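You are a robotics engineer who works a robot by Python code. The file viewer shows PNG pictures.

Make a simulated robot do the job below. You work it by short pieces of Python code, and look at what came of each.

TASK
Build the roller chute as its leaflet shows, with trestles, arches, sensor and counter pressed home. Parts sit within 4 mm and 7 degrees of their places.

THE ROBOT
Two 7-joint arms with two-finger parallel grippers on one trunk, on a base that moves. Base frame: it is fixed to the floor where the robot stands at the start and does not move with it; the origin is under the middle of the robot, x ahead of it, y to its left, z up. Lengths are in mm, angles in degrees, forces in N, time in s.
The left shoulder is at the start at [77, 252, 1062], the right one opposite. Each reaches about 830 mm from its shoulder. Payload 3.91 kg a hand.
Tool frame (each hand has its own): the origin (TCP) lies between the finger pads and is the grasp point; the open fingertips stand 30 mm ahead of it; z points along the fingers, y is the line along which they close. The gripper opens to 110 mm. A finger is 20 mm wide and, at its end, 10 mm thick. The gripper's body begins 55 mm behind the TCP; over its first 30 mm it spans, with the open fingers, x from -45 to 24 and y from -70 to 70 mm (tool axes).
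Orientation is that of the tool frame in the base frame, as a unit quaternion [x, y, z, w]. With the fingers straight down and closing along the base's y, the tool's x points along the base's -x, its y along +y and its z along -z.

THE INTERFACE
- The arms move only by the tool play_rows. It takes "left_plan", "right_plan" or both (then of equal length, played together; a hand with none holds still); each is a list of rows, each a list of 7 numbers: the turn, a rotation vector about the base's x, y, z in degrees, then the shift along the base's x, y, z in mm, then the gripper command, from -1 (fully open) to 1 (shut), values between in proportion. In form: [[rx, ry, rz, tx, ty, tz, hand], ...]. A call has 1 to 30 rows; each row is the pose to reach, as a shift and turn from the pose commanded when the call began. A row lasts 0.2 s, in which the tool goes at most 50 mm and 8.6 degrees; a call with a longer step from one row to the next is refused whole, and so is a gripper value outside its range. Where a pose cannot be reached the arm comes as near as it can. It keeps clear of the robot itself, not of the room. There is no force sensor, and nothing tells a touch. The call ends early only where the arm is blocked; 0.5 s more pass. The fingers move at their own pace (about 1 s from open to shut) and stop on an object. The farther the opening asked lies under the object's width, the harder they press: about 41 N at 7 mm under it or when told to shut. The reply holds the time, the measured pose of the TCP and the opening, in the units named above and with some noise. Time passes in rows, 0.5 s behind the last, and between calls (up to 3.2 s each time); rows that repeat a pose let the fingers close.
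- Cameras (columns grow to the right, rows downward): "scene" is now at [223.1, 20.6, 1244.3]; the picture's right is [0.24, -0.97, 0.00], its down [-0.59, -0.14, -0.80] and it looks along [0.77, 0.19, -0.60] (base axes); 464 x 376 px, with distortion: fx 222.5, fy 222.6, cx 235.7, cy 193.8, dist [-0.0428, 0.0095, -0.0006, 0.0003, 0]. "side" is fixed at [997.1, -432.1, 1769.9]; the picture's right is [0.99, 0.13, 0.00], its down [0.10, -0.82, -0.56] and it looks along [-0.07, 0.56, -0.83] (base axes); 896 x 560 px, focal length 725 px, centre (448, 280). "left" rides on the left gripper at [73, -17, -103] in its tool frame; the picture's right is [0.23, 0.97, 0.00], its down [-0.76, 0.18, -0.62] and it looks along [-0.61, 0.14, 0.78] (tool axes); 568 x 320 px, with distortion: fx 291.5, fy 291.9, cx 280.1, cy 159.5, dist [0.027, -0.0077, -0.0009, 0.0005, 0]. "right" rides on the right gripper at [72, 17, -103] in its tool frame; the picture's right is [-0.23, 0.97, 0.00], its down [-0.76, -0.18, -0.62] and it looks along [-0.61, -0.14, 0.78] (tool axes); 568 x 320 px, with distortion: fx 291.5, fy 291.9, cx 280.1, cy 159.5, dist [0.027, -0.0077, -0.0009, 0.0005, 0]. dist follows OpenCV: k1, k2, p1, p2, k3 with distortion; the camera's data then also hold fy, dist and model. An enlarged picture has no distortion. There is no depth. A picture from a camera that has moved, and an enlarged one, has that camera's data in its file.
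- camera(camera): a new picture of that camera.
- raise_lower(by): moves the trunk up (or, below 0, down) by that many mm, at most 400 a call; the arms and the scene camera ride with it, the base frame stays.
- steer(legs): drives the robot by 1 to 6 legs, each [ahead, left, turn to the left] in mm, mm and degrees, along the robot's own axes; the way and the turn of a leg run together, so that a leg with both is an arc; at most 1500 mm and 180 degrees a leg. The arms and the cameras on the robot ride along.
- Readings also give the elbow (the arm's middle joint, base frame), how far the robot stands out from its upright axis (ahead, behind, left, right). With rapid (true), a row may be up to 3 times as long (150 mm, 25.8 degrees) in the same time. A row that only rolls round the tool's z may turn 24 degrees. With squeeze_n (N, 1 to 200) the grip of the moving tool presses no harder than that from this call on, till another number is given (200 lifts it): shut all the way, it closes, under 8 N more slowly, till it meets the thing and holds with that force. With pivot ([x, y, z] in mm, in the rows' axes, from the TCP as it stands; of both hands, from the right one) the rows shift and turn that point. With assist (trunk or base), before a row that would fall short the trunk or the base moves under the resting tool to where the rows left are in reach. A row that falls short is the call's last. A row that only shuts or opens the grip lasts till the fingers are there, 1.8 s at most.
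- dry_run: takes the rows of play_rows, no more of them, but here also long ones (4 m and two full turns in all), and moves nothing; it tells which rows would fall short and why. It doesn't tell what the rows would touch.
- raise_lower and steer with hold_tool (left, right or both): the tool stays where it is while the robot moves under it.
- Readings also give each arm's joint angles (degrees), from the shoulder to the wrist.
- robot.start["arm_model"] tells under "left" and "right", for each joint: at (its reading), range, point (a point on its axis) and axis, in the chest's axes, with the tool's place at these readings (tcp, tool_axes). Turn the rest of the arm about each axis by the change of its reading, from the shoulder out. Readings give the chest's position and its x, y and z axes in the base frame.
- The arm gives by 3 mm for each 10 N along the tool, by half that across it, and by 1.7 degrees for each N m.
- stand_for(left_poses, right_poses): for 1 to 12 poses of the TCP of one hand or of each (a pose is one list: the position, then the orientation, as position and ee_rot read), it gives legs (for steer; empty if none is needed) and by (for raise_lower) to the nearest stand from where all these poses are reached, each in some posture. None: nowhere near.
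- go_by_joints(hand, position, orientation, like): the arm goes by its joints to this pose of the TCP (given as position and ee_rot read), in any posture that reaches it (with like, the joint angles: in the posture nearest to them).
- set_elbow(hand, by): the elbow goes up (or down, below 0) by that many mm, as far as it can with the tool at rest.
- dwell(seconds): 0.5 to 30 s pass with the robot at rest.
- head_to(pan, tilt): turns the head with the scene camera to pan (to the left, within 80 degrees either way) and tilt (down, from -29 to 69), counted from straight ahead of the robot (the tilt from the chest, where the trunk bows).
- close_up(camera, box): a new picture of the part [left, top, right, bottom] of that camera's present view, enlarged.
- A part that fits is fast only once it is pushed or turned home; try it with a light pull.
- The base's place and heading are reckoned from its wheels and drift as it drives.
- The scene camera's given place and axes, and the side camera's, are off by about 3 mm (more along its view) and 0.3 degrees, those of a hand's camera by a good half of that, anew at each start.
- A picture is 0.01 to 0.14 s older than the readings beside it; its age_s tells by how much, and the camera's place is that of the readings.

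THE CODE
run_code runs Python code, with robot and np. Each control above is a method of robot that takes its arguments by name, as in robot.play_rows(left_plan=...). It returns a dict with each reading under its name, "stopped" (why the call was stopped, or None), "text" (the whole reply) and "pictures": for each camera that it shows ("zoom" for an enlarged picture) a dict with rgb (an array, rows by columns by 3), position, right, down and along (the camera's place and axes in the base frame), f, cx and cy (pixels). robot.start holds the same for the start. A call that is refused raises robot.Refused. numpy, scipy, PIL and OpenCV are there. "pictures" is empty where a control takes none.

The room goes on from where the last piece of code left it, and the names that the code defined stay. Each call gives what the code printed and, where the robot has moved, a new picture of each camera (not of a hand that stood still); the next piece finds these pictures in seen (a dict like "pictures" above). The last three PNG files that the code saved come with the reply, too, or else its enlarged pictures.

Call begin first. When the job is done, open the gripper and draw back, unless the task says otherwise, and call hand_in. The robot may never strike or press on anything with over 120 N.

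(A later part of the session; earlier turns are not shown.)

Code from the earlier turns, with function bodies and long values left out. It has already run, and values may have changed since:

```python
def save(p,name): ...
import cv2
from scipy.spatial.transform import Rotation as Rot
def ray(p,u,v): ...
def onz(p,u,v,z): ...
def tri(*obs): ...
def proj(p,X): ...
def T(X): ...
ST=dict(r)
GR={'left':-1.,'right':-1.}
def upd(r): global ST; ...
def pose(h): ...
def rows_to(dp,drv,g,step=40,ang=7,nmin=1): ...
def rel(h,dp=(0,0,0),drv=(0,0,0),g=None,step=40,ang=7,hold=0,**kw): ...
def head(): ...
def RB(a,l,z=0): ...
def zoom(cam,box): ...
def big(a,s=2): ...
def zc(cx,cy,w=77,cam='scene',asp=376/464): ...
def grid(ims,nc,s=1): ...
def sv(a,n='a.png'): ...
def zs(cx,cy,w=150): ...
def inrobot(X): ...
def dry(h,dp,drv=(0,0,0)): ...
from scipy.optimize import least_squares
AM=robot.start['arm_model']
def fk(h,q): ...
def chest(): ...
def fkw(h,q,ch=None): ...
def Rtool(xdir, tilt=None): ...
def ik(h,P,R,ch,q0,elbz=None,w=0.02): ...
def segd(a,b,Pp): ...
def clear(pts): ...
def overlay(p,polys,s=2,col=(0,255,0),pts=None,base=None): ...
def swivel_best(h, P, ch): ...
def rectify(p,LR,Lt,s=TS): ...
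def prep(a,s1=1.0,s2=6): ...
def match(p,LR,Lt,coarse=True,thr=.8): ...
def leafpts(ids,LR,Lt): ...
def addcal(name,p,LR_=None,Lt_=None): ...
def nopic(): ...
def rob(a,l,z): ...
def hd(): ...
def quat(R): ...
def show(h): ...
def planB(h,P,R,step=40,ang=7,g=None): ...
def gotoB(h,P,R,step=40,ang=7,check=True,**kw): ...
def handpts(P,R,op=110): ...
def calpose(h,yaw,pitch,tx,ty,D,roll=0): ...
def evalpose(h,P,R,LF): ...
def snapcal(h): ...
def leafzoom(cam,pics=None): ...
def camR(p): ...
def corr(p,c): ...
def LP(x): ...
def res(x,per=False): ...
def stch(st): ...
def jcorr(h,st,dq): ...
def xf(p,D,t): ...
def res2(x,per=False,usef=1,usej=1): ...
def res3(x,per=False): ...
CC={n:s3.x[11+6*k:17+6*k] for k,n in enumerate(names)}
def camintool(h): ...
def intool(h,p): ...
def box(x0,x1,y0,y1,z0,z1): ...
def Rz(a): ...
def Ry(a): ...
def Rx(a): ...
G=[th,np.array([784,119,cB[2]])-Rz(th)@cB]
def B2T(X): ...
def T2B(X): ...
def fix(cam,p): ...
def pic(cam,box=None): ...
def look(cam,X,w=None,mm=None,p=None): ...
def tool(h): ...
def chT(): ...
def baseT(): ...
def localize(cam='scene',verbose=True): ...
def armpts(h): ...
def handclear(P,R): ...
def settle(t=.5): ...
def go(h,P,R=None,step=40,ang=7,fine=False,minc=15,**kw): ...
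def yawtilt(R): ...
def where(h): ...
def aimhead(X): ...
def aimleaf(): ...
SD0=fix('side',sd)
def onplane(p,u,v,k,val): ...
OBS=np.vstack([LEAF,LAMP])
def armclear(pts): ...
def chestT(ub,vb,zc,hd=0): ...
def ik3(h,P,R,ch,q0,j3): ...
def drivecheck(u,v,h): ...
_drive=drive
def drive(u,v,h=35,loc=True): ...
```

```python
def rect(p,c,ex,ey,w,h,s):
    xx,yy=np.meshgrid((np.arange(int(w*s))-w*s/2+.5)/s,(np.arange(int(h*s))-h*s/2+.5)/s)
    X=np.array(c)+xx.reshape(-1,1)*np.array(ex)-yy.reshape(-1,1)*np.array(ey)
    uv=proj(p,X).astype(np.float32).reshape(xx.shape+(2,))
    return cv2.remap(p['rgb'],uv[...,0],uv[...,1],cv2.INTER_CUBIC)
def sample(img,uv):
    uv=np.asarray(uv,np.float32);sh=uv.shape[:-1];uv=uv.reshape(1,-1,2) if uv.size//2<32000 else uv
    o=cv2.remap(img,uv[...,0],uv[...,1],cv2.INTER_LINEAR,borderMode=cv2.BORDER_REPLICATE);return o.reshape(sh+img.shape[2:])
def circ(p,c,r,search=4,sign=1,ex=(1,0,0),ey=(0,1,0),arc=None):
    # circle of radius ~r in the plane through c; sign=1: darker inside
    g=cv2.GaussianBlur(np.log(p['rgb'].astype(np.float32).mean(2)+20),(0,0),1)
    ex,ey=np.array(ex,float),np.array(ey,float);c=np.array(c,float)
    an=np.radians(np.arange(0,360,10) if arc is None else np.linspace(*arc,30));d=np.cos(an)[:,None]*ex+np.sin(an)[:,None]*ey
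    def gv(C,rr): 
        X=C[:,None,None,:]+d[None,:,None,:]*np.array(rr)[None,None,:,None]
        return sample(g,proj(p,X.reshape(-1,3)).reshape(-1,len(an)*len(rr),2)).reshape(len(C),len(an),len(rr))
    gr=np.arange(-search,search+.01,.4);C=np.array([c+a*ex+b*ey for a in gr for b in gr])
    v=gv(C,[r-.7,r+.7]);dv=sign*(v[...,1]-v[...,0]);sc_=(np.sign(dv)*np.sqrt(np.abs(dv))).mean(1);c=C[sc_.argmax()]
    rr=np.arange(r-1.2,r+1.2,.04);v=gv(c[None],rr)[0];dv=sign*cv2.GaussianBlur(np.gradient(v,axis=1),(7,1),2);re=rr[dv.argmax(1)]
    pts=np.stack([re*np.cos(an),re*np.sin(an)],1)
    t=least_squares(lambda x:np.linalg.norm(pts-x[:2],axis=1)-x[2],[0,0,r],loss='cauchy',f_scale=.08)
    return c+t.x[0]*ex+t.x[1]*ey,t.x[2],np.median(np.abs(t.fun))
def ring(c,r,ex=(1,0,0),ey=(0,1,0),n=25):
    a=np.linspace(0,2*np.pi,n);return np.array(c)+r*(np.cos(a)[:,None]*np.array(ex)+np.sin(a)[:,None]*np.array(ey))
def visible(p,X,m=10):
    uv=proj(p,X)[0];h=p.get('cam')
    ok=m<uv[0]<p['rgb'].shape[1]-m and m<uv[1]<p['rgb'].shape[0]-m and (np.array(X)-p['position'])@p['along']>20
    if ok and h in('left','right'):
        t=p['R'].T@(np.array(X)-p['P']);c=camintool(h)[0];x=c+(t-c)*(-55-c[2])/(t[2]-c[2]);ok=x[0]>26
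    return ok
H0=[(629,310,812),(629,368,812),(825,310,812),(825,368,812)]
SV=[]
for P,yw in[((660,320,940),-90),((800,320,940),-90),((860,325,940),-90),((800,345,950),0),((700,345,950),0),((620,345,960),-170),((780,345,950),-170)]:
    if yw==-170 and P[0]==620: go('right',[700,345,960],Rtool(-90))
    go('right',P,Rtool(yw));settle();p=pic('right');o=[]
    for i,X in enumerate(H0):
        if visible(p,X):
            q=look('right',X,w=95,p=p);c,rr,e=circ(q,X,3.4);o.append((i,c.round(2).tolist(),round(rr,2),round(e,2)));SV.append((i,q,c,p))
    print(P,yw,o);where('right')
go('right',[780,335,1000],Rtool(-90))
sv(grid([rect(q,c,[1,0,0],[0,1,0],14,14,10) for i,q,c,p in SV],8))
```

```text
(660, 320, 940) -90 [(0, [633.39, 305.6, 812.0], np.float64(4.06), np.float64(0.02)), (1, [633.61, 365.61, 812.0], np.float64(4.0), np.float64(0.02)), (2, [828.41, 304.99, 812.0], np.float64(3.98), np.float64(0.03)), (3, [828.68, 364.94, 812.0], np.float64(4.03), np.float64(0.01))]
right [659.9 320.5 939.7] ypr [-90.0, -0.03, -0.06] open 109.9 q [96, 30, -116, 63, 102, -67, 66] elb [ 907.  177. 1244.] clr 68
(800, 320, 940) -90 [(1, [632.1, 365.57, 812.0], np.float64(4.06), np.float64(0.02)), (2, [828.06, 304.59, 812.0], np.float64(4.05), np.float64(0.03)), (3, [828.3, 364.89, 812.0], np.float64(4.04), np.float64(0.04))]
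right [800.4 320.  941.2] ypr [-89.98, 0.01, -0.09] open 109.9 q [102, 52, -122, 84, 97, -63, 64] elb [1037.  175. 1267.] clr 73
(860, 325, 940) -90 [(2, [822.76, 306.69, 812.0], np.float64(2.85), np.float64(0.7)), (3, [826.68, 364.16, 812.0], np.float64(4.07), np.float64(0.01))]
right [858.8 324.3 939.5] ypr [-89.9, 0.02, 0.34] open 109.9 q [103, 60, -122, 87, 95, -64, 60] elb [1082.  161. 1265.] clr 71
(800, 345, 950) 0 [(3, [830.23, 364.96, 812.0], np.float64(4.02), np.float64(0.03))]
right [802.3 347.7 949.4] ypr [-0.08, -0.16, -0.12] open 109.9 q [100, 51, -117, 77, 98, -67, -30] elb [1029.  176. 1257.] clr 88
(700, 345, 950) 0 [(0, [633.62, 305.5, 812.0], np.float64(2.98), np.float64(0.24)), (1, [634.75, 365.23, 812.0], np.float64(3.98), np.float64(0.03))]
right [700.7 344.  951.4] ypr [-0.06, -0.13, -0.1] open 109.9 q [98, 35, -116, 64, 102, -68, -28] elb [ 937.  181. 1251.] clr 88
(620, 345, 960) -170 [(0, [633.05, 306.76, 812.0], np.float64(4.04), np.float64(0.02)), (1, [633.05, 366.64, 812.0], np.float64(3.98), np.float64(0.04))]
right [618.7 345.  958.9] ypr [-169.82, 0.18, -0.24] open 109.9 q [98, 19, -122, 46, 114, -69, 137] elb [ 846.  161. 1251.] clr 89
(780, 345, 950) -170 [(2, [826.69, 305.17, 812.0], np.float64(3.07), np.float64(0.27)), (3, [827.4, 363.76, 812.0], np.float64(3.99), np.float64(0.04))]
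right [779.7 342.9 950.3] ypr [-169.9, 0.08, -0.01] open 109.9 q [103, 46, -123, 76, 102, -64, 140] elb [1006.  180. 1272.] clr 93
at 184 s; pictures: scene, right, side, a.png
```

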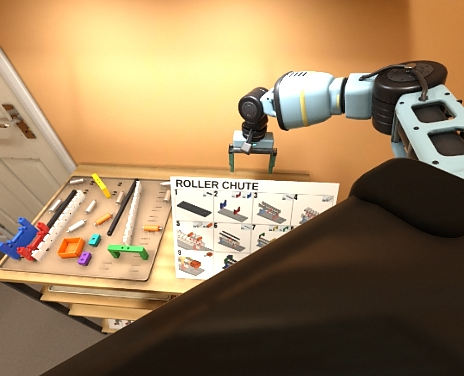

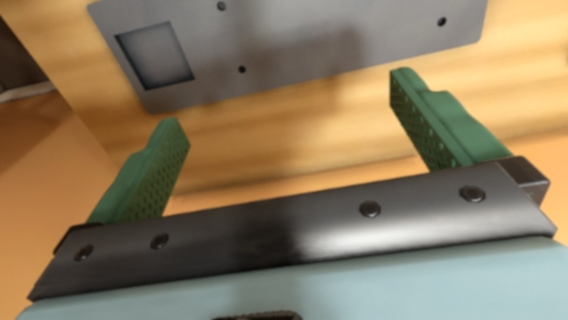

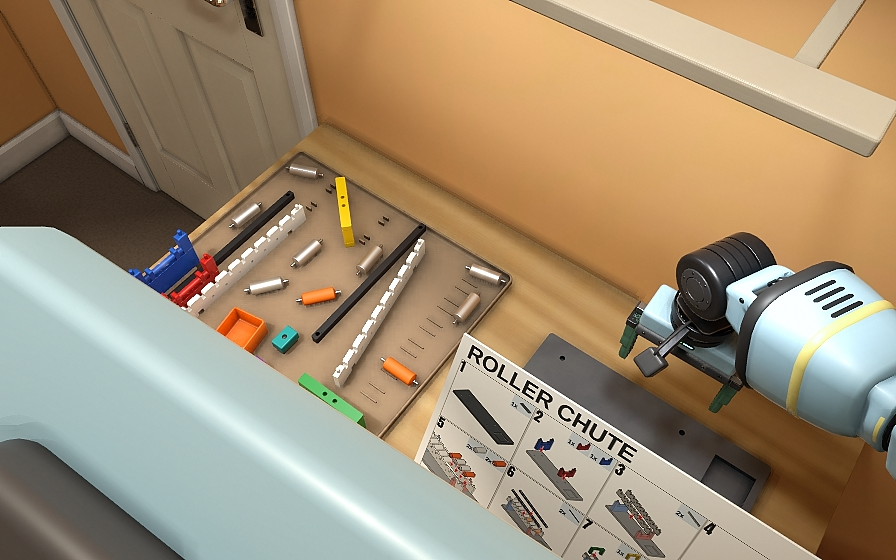

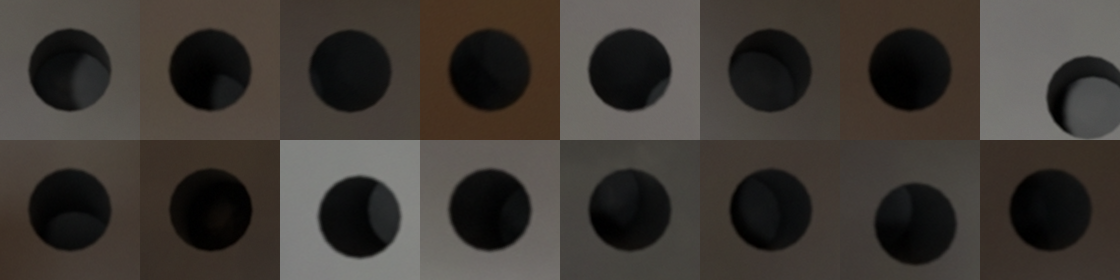

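```python
go('right',[720,330,920],Rtool(-90));settle();where('right')
H0=np.array([(633.3,305.8,812),(633.5,365.7,812),(828.3,305.0,812),(828.5,365.0,812)])
def relT(h,dp=(0,0,0),drv=(0,0,0),**kw):
    return rel(h,np.array(dp,float)@Rz(G[0]),np.array(drv,float)@Rz(G[0]),**kw)
def camfix(p,obs):
    # obs: (picture, pixel, model point); returns translation that corrects the camera pose
    def f(x): return np.concatenate([(proj(xf(q,np.eye(3),x),X)[0]-uv)*((X-q['position'])@q['along'])/q['f'] for q,uv,X in obs]+[x[2:]*.02])
    t=least_squares(f,np.zeros(3));return t.x,t.fun.std()
def holeobs(p,idx=range(4)):
    obs=[]
    for i in idx:
        X=H0[i]
        if visible(p,X):
            q=look('right',X,w=95,p=p);c,rr,e=circ(q,X,4.0)
            if e<.08 and abs(rr-4)<.2: obs.append((q,proj(q,c)[0],X))
    return obs
np.set_printoptions(precision=2)
cum=np.zeros(3);ref=None
for d in[(0,0,0),(1,0,0),(1,0,0),(-1,0,0),(-1,0,0),(0,1,0),(0,1,0),(0,-2,0),(0,0,-5),(0,0,-5),(0,0,-20),(0,0,30)]:
    if any(d): relT('right',d)
    settle();cum+=d;p=pic('right');ob=holeobs(p);x,e=camfix(p,ob);rd=B2T(ST['right_position'])
    if ref is None: ref=(p['P']+x,p['P'],rd)
    print(cum,len(ob),'vis',p['P']+x-ref[0]-cum,'cam',p['P']-ref[1]-cum,'read',rd-ref[2]-cum,yawtilt(p['R']))
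nopic()
```

```text
right [722.1 330.3 921.3] ypr [-89.8, -0.29, 0.01] open 109.9 q [96, 38, -117, 69, 100, -64, 64] elb [ 956.  183. 1242.] clr 67
[0. 0. 0.] 1 vis [0. 0. 0.] cam [0. 0. 0.] read [0. 0. 0.] [-89.8   -0.29   0.01]
[1. 0. 0.] 1 vis [ 0.11  0.06 -0.85] cam [-1.17 -0.11 -0.85] read [ 0.5   1.19 -1.  ] [-89.89  -0.28   0.15]
[2. 0. 0.] 1 vis [-0.38 -0.2  -0.26] cam [-0.6  -0.11 -0.26] read [ 0.11  1.34 -1.5 ] [-89.77  -0.3    0.18]
[1. 0. 0.] 1 vis [ 1.21  0.34 -2.24] cam [-0.87  0.28 -2.24] read [ 0.15  1.92 -0.3 ] [-89.87  -0.25   0.05]
[0. 0. 0.] 1 vis [ 0.74  0.28 -1.86] cam [-0.59 -0.18 -1.86] read [-0.3   0.28 -1.4 ] [-89.83  -0.37   0.11]
[0. 1. 0.] 1 vis [ 0.59 -0.06 -1.83] cam [-1.41  0.42 -1.83] read [-1.29  1.03  0.2 ] [-89.77  -0.26   0.13]
[0. 2. 0.] 1 vis [ 0.42  0.   -1.61] cam [-1.33  0.24 -1.61] read [ 0.36  0.6  -1.4 ] [-89.87  -0.24   0.12]
[0. 0. 0.] 1 vis [ 0.39  0.04 -1.08] cam [-1.32 -0.77 -1.08] read [-0.57  0.71 -0.5 ] [-89.8   -0.36   0.04]
[ 0.  0. -5.] 1 vis [ 0.72  0.2  -1.94] cam [-0.19 -0.1  -1.94] read [-0.12  0.75 -1.1 ] [-89.85  -0.28   0.16]
[  0.   0. -10.] 1 vis [ 0.67  0.2  -1.62] cam [-0.12 -0.01 -1.62] read [-0.3   1.59 -0.8 ] [-89.83  -0.32   0.08]
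[  0.   0. -30.] 1 vis [ 0.27 -0.49 -0.22] cam [-0.95 -0.1  -0.22] read [-0.7  -0.21 -0.2 ] [-89.96  -0.23   0.04]
[0. 0. 0.] 1 vis [ 0.54 -0.3  -1.33] cam [ 0.27 -0.76 -1.33] read [-0.87  0.63 -0.8 ] [-89.85  -0.25   0.11]
at 198 s; pictures: scene, right, side, n.png
```

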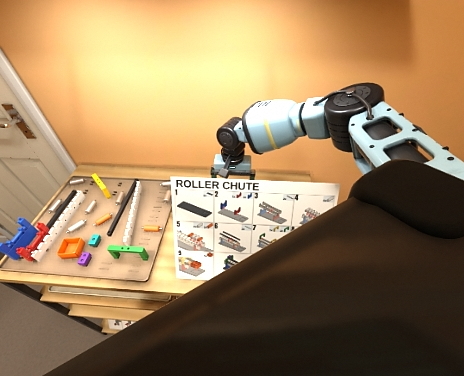

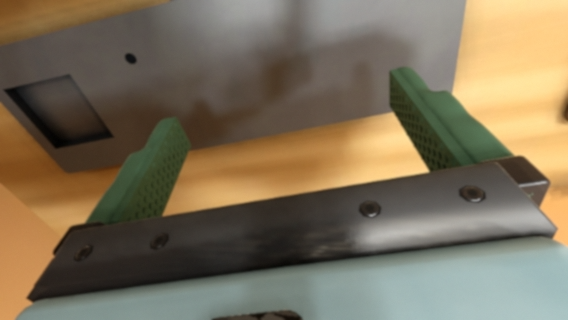

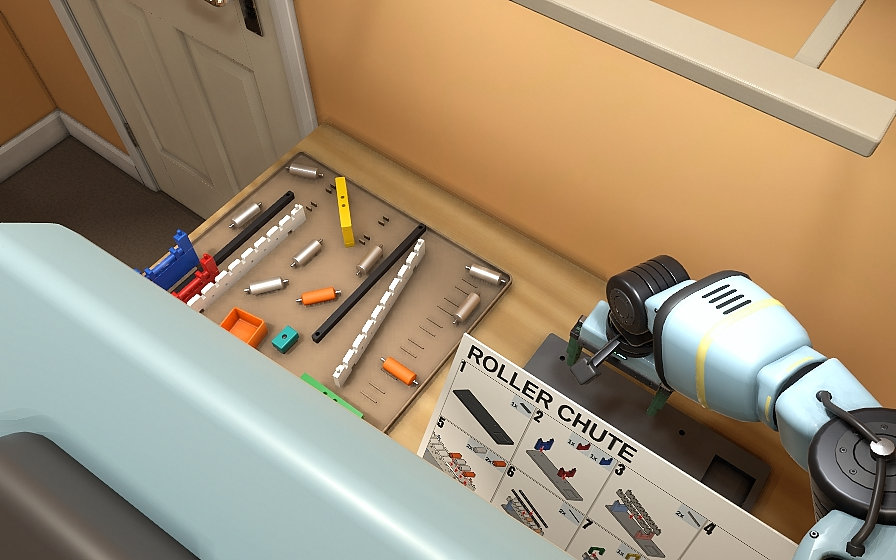

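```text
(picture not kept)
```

```python
EST={}
def rawtool(h):
    p=corr(robot.camera(camera=h)['pictures'][h],CC[h]);Pc,Rc=camintool(h)
    R=Rot.from_matrix(camR(p)@Rc.T);P=p['position']-R.as_matrix()@Pc
    P2,R2=pose(h)
    return (P+P2)/2,Rot.from_rotvec(.15*(R2*R.inv()).as_rotvec())*R
def reset(h):
    settle();P,R=rawtool(h);EST[h]=dict(P=P,R=R,v=.16,w=.003)
def measure(h):
    P,R=rawtool(h);e=EST[h];k=e['v']/(e['v']+.16);inn=P-e['P']
    if np.linalg.norm(inn)>2.5: print('large innovation',inn);k=1;e['v']=.16
    e['P']=e['P']+k*inn;e['v']=max(e['v']*(1-k),.16 if k==1 else 0)
    k=e['w']/(e['w']+.003);e['R']=Rot.from_rotvec(k*(R*e['R'].inv()).as_rotvec())*e['R'];e['w']*=1-k
def tool(h): e=EST[h];return B2T(e['P']),Rz(G[0])@e['R'].as_matrix()
def dev(h):
    P,R=rawtool(h);e=EST[h];return Rz(G[0])@(P-e['P']),Rz(G[0])@np.degrees((R*e['R'].inv()).as_rotvec())
_fix=fix
def fix(cam,p):
    q=_fix(cam,p)
    if cam in EST:
        P,R=tool(cam);Pc,Rc=camintool(cam);q['P'],q['R']=P,R;q['position']=P+R@Pc;q['right'],q['down'],q['along']=(R@Rc).T
    return q
def mv(h,dp=(0,0,0),drv=(0,0,0),g=None,step=40,ang=7,hold=0,free=True,check=False,**kw):
    if g is not None: GR[h]=g
    dp=np.array(dp,float)@Rz(G[0]);drv=np.array(drv,float)@Rz(G[0])
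    rows=rows_to(dp,drv,GR[h],step,ang);rows+=[rows[-1]]*hold
    if len(rows)>30:
        k=len(rows)//30+1
        for i in range(k): r=mv(h,Rz(G[0])@dp/k,Rz(G[0])@drv/k,None,step,ang,0,free,check,**kw)
        return r
    if check:
        t=robot.dry_run(**{h+'_plan':rows})['text']
        if 'every row is in reach' not in t: raise RuntimeError('dry: '+t)
    r=upd(robot.play_rows(**{h+'_plan':rows},**kw))
    if r['stopped']:
        reset(h);raise RuntimeError('stopped: '+str(r['stopped']))
    e=EST[h];e['P']=e['P']+dp;e['R']=Rot.from_rotvec(np.radians(drv))*e['R']
    e['v']+=.005+(.003*np.linalg.norm(dp))**2+(.006*np.linalg.norm(drv))**2;e['w']+=.0002+(.0004*np.linalg.norm(dp))**2+(.002*np.linalg.norm(drv))**2
    settle()
    if free and (np.linalg.norm(dp)>.2 or np.linalg.norm(drv)>.2): measure(h)
    return r
def go(h,P,R=None,step=40,ang=7,minc=15,**kw):
    P=np.array(P,float);P0,R0=tool(h)
    if R is None: R=R0
    drv=(Rot.from_matrix(R@R0.T)).as_rotvec();q=np.array(ST[h+'_joint angles']);ch=chT()
    n=int(max(1,np.linalg.norm(P-P0)/40,np.degrees(np.linalg.norm(drv))/15))
    for t in np.arange(1,n+1)/n:
        Pi=P0+(P-P0)*t;Ri=Rot.from_rotvec(drv*t).as_matrix()@R0
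        q,e=ik(h,Pi,Ri,ch,q);c=min(armclear(fkw(h,q,ch)[2]),handclear(Pi,Ri))
        if c<minc: raise RuntimeError('clearance %.0f at %s'%(c,Pi))
    return mv(h,P-P0,np.degrees(drv),step=step,ang=ang,check=True,**kw)
def wiggle(h,n=2):
    for i in range(n): mv(h,[0,0,2]);mv(h,[0,0,-2])
_drive2=drive
def drive(u,v,h=35,loc=True):
    _drive2(u,v,h,loc);reset('left');reset('right')
def elbow(h,by):
    upd(robot.set_elbow(hand=h,by=by));settle();EST[h]['v']+=.3;EST[h]['w']+=.003;measure(h)
reset('left');reset('right');wiggle('right')
PV=[]
for P,yw in[((690,322,935),-90),((660,322,915),-90),((760,322,935),-90),((830,322,915),-90),((800,335,950),-30),((720,345,950),-20),((660,335,950),-90),((600,335,950),-150),((760,335,950),-150)]:
    go('right',P,Rtool(yw));wiggle('right',1);p=pic('right');o=[]
    for i,X in enumerate(H0):
        if visible(p,X):
            q=look('right',X,w=95,p=p);c,rr,e=circ(q,X,4.0)
            if e<.08 and abs(rr-4)<.2: o.append((i,(c-X)[:2].round(2).tolist()));PV.append((i,q,proj(q,c)[0]))
    print(P,yw,o)
go('right',[780,335,1000],Rtool(-90));where('right')
for i in range(4): print(tri(*[(q,*uv) for k,q,uv in PV if k==i]))
nopic()
```

```text
(690, 322, 935) -90 [(0, [-0.81, -0.51]), (1, [-0.74, -0.27]), (2, [-0.6, -0.55]), (3, [-0.58, -0.52])]
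(660, 322, 915) -90 [(0, [-0.11, -0.69]), (1, [-0.2, -0.4]), (2, [0.63, -0.14]), (3, [0.6, 0.13])]
(760, 322, 935) -90 [(1, [-0.55, -0.06]), (2, [0.4, -0.13]), (3, [0.37, 0.14])]
(830, 322, 915) -90 [(2, [-0.59, -0.41]), (3, [-0.59, -0.05])]
(800, 335, 950) -30 [(0, [-0.04, -1.27]), (3, [0.46, -0.84])]
(720, 345, 950) -20 [(0, [-0.48, -0.98]), (1, [-0.42, -0.66])]
(660, 335, 950) -90 [(1, [0.14, -0.7]), (2, [0.6, -0.79]), (3, [0.65, -0.62])]
(600, 335, 950) -150 [(0, [0.1, -0.19]), (1, [0.13, -0.04])]
(760, 335, 950) -150 [(2, [0.35, 0.42]), (3, [0.33, 0.59])]
right [779.71 335.33 999.7 ] ypr [-90.03, 0.05, 0.14] open 109.9 q [106, 50, -116, 81, 99, -72, 63] elb [1027.  175. 1283.] clr 116
(array([633.05, 305.04, 812.23]), [0.5, 0.1, 0.6, 0.2, 0.6])
(array([633.3 , 365.11, 812.56]), [0.4, 0.1, 0.2, 0.2, 0.5, 0.4])
(array([828.1 , 304.62, 812.58]), [0.7, 0.2, 0.4, 0.5, 0.6, 0.8])
(array([828.55, 364.73, 812.23]), [0.7, 0.3, 0.3, 0.7, 0.7, 0.6, 0.8])
at 241 s; pictures: scene, right, side, n.png
```

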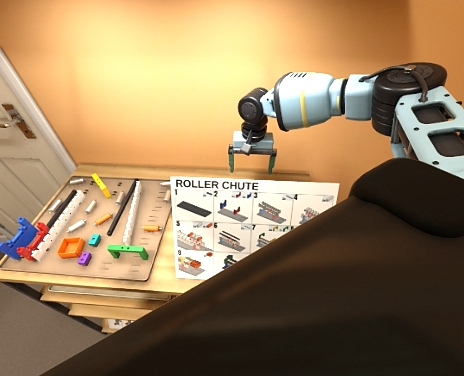

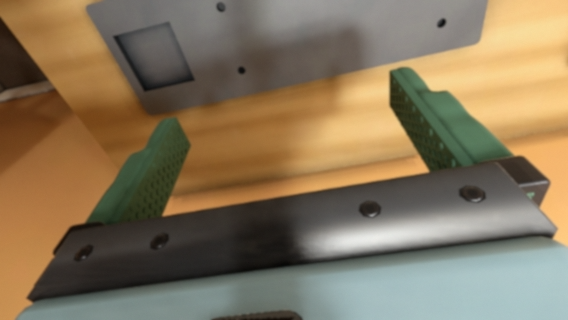

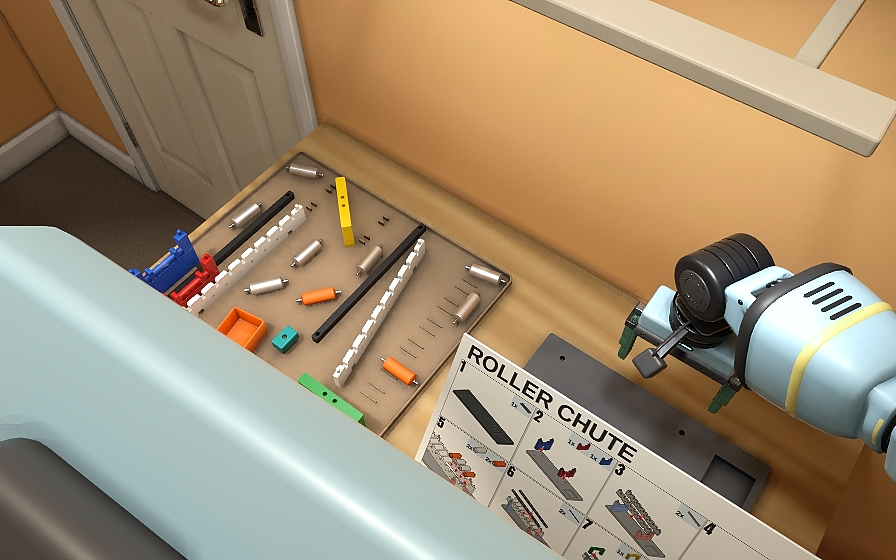

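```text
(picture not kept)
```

```python
PLO=np.array([633.2,335.1,812.2]);PLR=Rz(-0.13)
def PL(x,y=0,z=0): return PLO+PLR@np.array([x,y,z],float)
H0=np.array([PL(0,-30),PL(0,30),PL(195.2,-30),PL(195.2,30)])
p=pic('left');print(onz(p,432,140,0),onz(p,568,100,100))
upd(robot.head_to(pan=55,tilt=25));settle();p=pic('scene')
L=[np.array([[uu,vv,0] for uu in np.linspace(-1200,200,15)]) for vv in(-600,-300,0)]+[np.array([[uu,vv,0] for vv in np.linspace(-900,300,15)]) for uu in(-1000,-600,-200)]
sv(overlay(p,L,2))
```

```text
[-874.52 -301.65    0.  ] [-962.14 -857.79  100.  ]
at 243 s; pictures: scene, side, a.png
```

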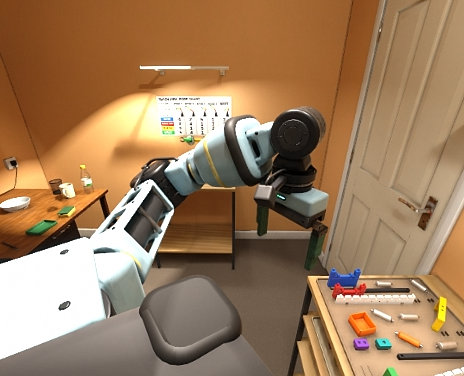

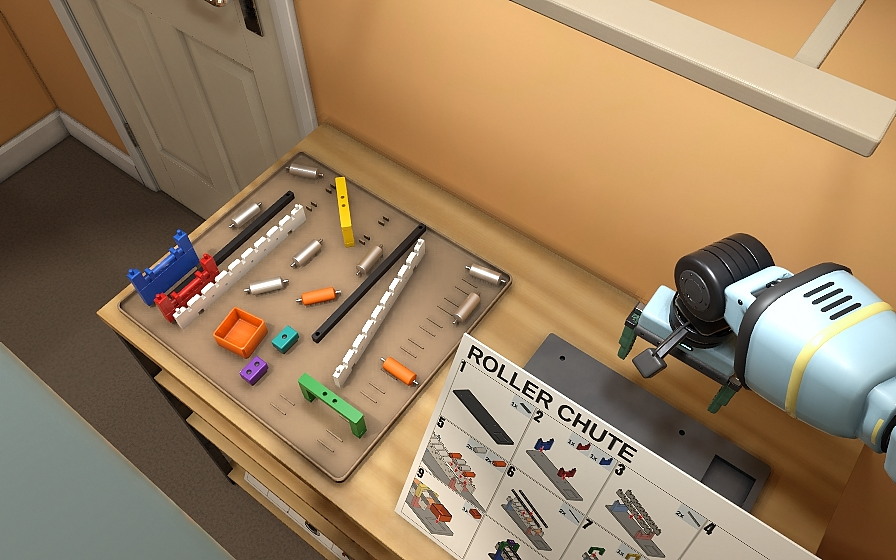

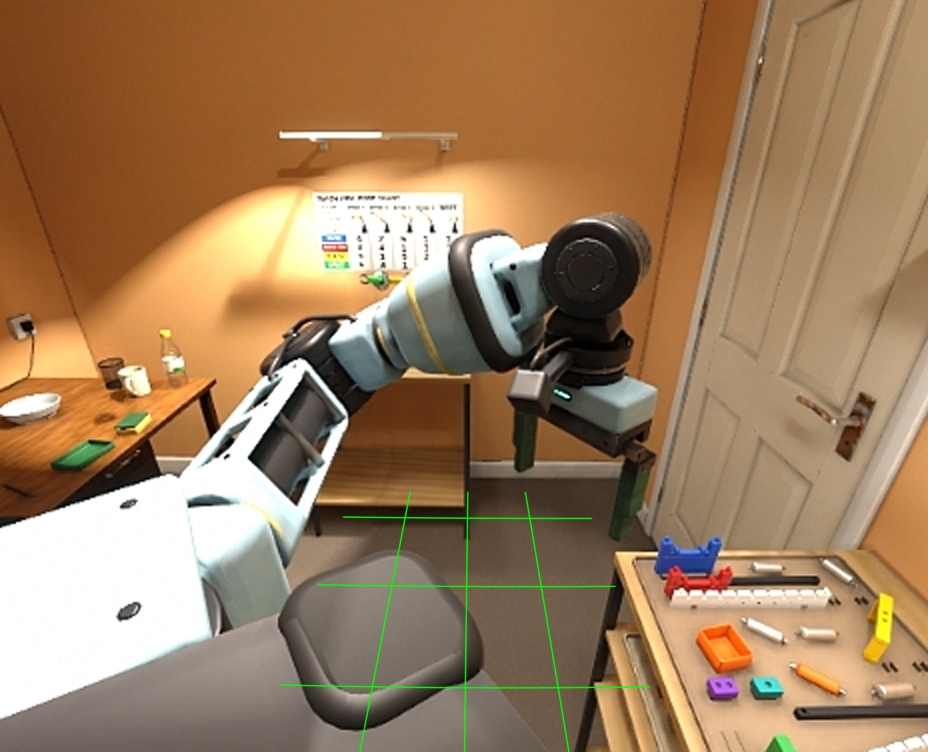

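```python
print(drivecheck(120,-305,35))
drive(120,-305,35);where('right')
for n,uv,zz in[('blue1',(133,277),890),('blue2',(181,232),890),('red1',(158,297),865),('red2',(206,256),865)]:
    print(n,onz(SD0,*uv,zz))
nopic()
```

```text
42.44954291010941
loc 13 [-9.91, -1.67, -0.0, 0.0, 0.0, 0.39] px 0.06 base [ 113.62 -301.64   35.1 ]
right [129.1  329.5  999.68] ypr [-90.09, 0.15, 0.05] open 109.9 q [106, 50, -117, 81, 99, -72, 63] elb [ 376.  169. 1284.] clr 127
blue1 [ 70.03  64.42 890.  ]
blue2 [ 63.12 163.25 890.  ]
red1 [107.53  68.7  865.  ]
red2 [108.77 163.03 865.  ]
at 253 s; pictures: scene, right, left, side, n.png
```

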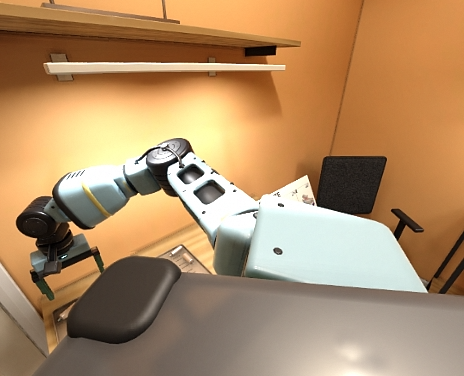

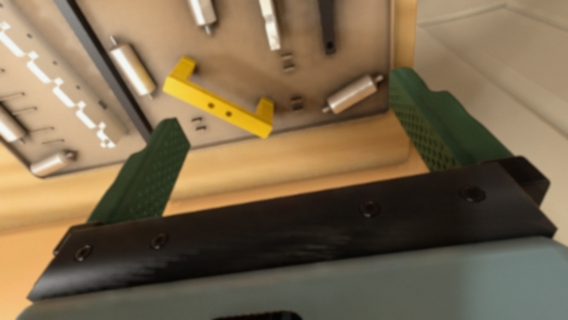

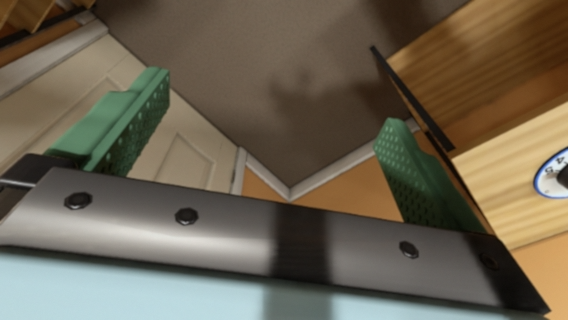

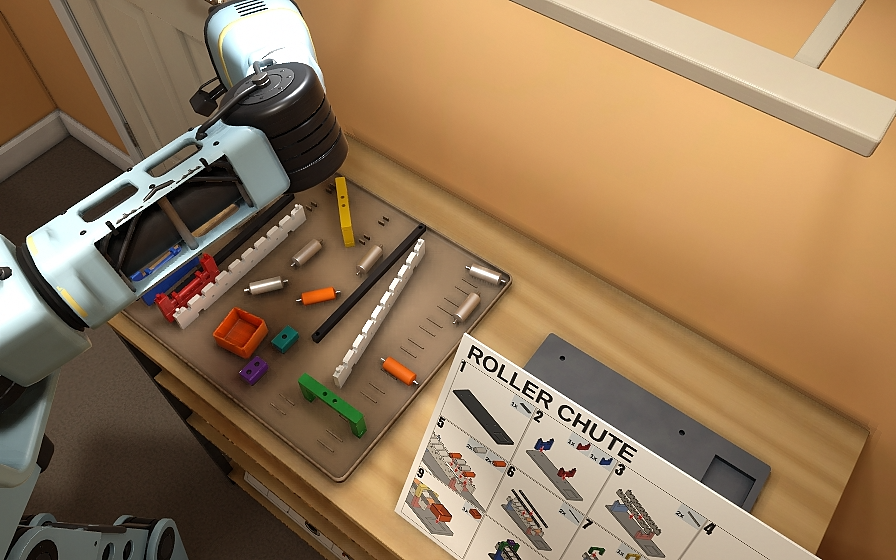

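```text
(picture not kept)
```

```python
TV=[]
TB=np.array([[65,60,810],[65,165,890],[110,65,810],[110,165,870],[65,60,890]])
for P,yw in[((90,55,990),-90),((125,115,985),-10),((45,115,985),-170)]:
    go('right',P,Rtool(yw));wiggle('right',1);TV.append(look('right',TB,mm=15));where('right')
sv(grid([q['rgb'] for q in TV],1,2))
```

```text
right [ 90.22  56.07 989.71] ypr [-90.08, 0.06, 0.08] open 109.9 q [107, 46, -119, 131, 82, -70, 120] elb [ 352.  172. 1293.] clr 118
right [125.91 114.97 985.48] ypr [-9.78, -0.07, 0.09] open 109.9 q [111, 55, -124, 127, 83, -68, 26] elb [ 405.  162. 1297.] clr 118
right [ 44.49 115.02 984.19] ypr [-168.75, 0.05, -0.21] open 109.9 q [49, 34, -46, 116, 58, -115, 173] elb [ 332.  109. 1060.] clr 187
at 272 s; pictures: scene, right, side, a.png
```

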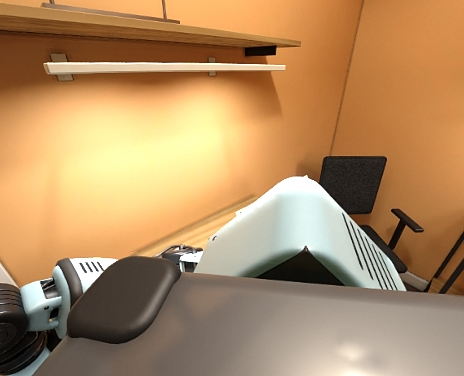

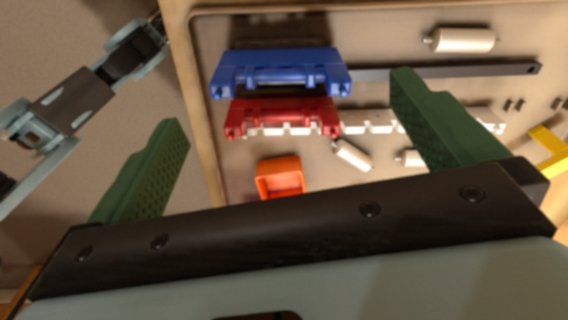

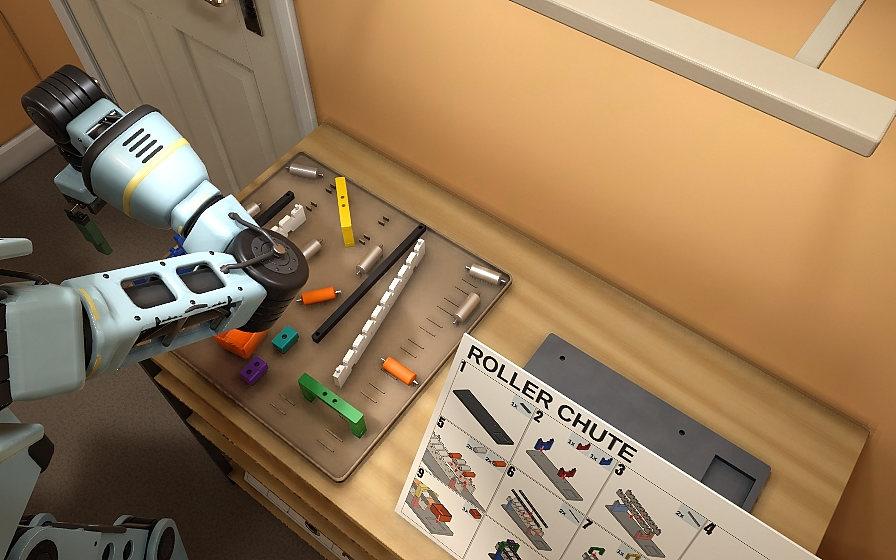

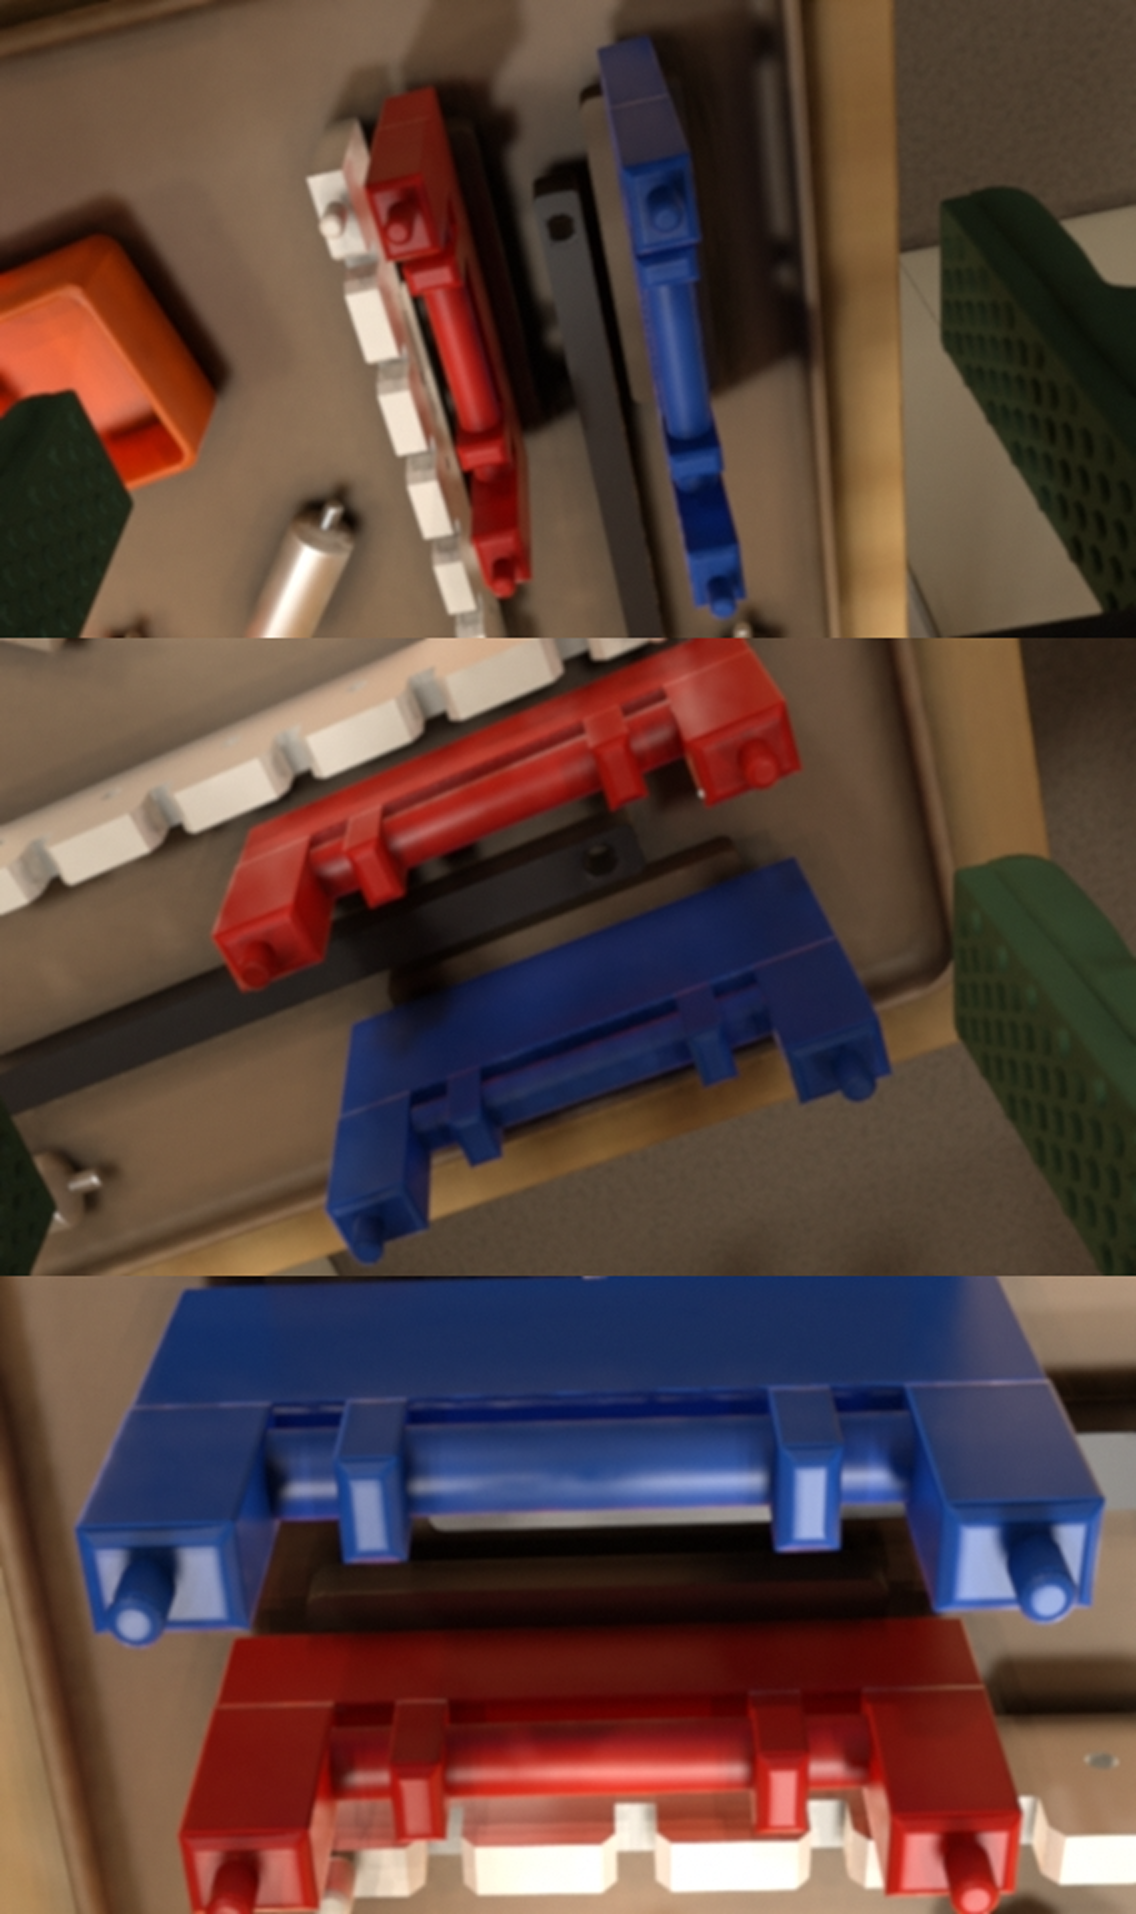

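```python
go('right',[70,115,990],Rtool(-90));where('right');elbow('right',220);where('right')
def predict(h,P,R,j3=None):
    P0,R0=tool(h);drv=(Rot.from_matrix(R@R0.T)).as_rotvec();q=np.array(ST[h+'_joint angles']);ch=chT();j3=q[2] if j3 is None else j3
    n=int(max(1,np.linalg.norm(P-P0)/40,np.degrees(np.linalg.norm(drv))/15));lo,hi=np.array(AM[h]['range']).T;cm=1e9;jm=1e9;em=0
    for t in np.arange(1,n+1)/n:
        Pi=P0+(P-P0)*t;Ri=Rot.from_rotvec(drv*t).as_matrix()@R0
        q,e=ik3(h,Pi,Ri,ch,q,j3);cm=min(cm,armclear(fkw(h,q,ch)[2]),handclear(Pi,Ri));jm=min(jm,np.minimum(q-lo,hi-q).min());em=max(em,e)
    return q,cm,jm,em
def go(h,P,R=None,step=40,ang=7,minc=15,minj=4,**kw):
    P=np.array(P,float);P0,R0=tool(h)
    if R is None: R=R0
    q,cm,jm,em=predict(h,P,R)
    if cm<minc or jm<minj or em>1: raise RuntimeError('refused: clearance %.0f joint margin %.0f err %.1f q %s'%(cm,jm,em,q.round()))
    j3=ST[h+'_joint angles'][2]
    r=mv(h,P-P0,np.degrees(Rot.from_matrix(R@R0.T).as_rotvec()),step=step,ang=ang,check=True,**kw)
    if abs(ST[h+'_joint angles'][2]-j3)>15: print('NOTE elbow posture changed',j3,ST[h+'_joint angles'][2])
    return r
def px(k,x,y,s=2,h=638): return (TV[k],(x+.5)/s-.5,(y-k*h+.5)/s-.5)
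for n,o in[('bnear',[px(0,664,215),px(1,858,1085),px(2,133,1624)]),('bfar',[px(0,722,604),px(1,368,1245),px(2,1048,1601)]),('rnear',[px(0,398,229),px(1,763,772),px(2,232,1908)]),('rfar',[px(0,503,583),px(1,254,976),px(2,975,1897)]),
 ('b bot+',[px(0,599,48),px(1,793,859)]),('b seam+',[px(0,609,106),px(1,835,939)]),('b top+',[px(0,622,168),px(1,877,1015)]),('b bot-',[px(0,650,37),px(2,184,1291)]),('b seam-',[px(0,669,94),px(2,133,1406)]),('b top-',[px(0,690,155),px(2,78,1527)]),
 ('r bot-',[px(0,435,88),px(2,234,1638)]),('r seam-',[px(0,441,118),px(2,218,1706)]),('r top-',[px(0,420,172),px(2,181,1833)]),('r top+',[px(0,365,184),px(1,783,703)])]:
    print(n,tri(*o))
nopic()
```

```text
right [ 70.61 114.35 990.26] ypr [-90.02, -0.11, 0.09] open 109.9 q [64, 47, -66, 120, 71, -100, 102] elb [ 375.  148. 1139.] clr 151
right [ 70.61 113.98 990.12] ypr [-90.04, -0.12, 0.11] open 109.9 q [123, 37, -138, 120, 95, -53, 107] elb [ 315.  161. 1363.] clr 62
bnear (array([ 63.41,  68.21, 895.27]), [0.4, 0.4, 0.4])
bfar (array([ 64.25, 160.78, 894.7 ]), [0.7, 0.8, 0.7])
rnear (array([113.05,  68.2 , 873.94]), [0.2, 0.8, 0.6])
rfar (array([113.83, 160.47, 874.61]), [0.4, 0.2, 0.5])
b bot+ (array([ 68.24,  61.72, 811.67]), [0.4, 0.4])
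b seam+ (array([ 68.71,  61.42, 853.11]), [0.2, 0.2])
b top+ (array([ 69.09,  61.45, 885.71]), [0.7, 0.7])
b bot- (array([ 56.76,  62.29, 813.  ]), [0.5, 0.5])
b seam- (array([ 56.82,  62.35, 852.84]), [0.3, 0.3])
b top- (array([ 56.72,  62.39, 886.42]), [0.2, 0.2])
r bot- (array([106.71,  61.87, 812.77]), [0.3, 0.3])
r seam- (array([104.92,  62.36, 835.16]), [1.0, 1.0])
r top- (array([107.4 ,  61.87, 864.7 ]), [0.2, 0.2])
r top+ (array([118.78,  61.13, 864.9 ]), [0.5, 0.5])
at 278 s; pictures: scene, right, side, n.png
```

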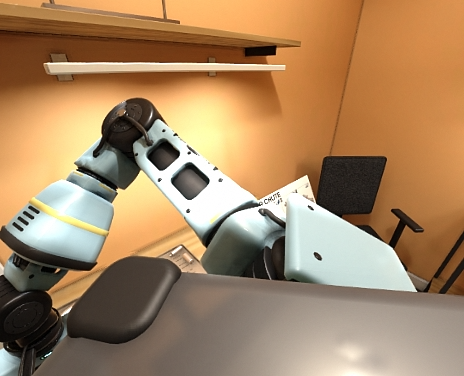

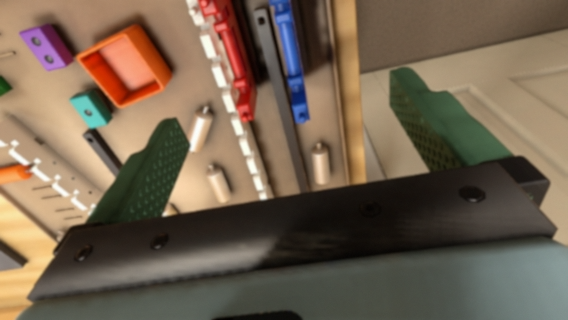

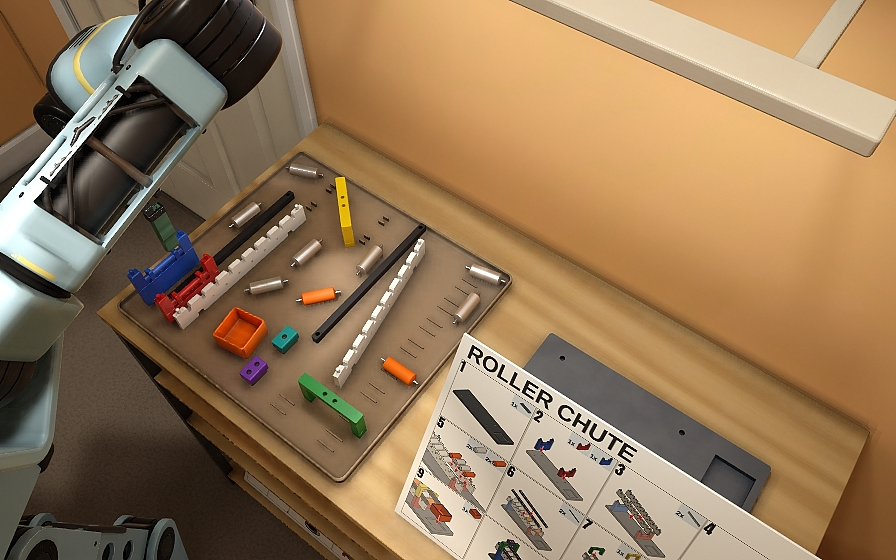

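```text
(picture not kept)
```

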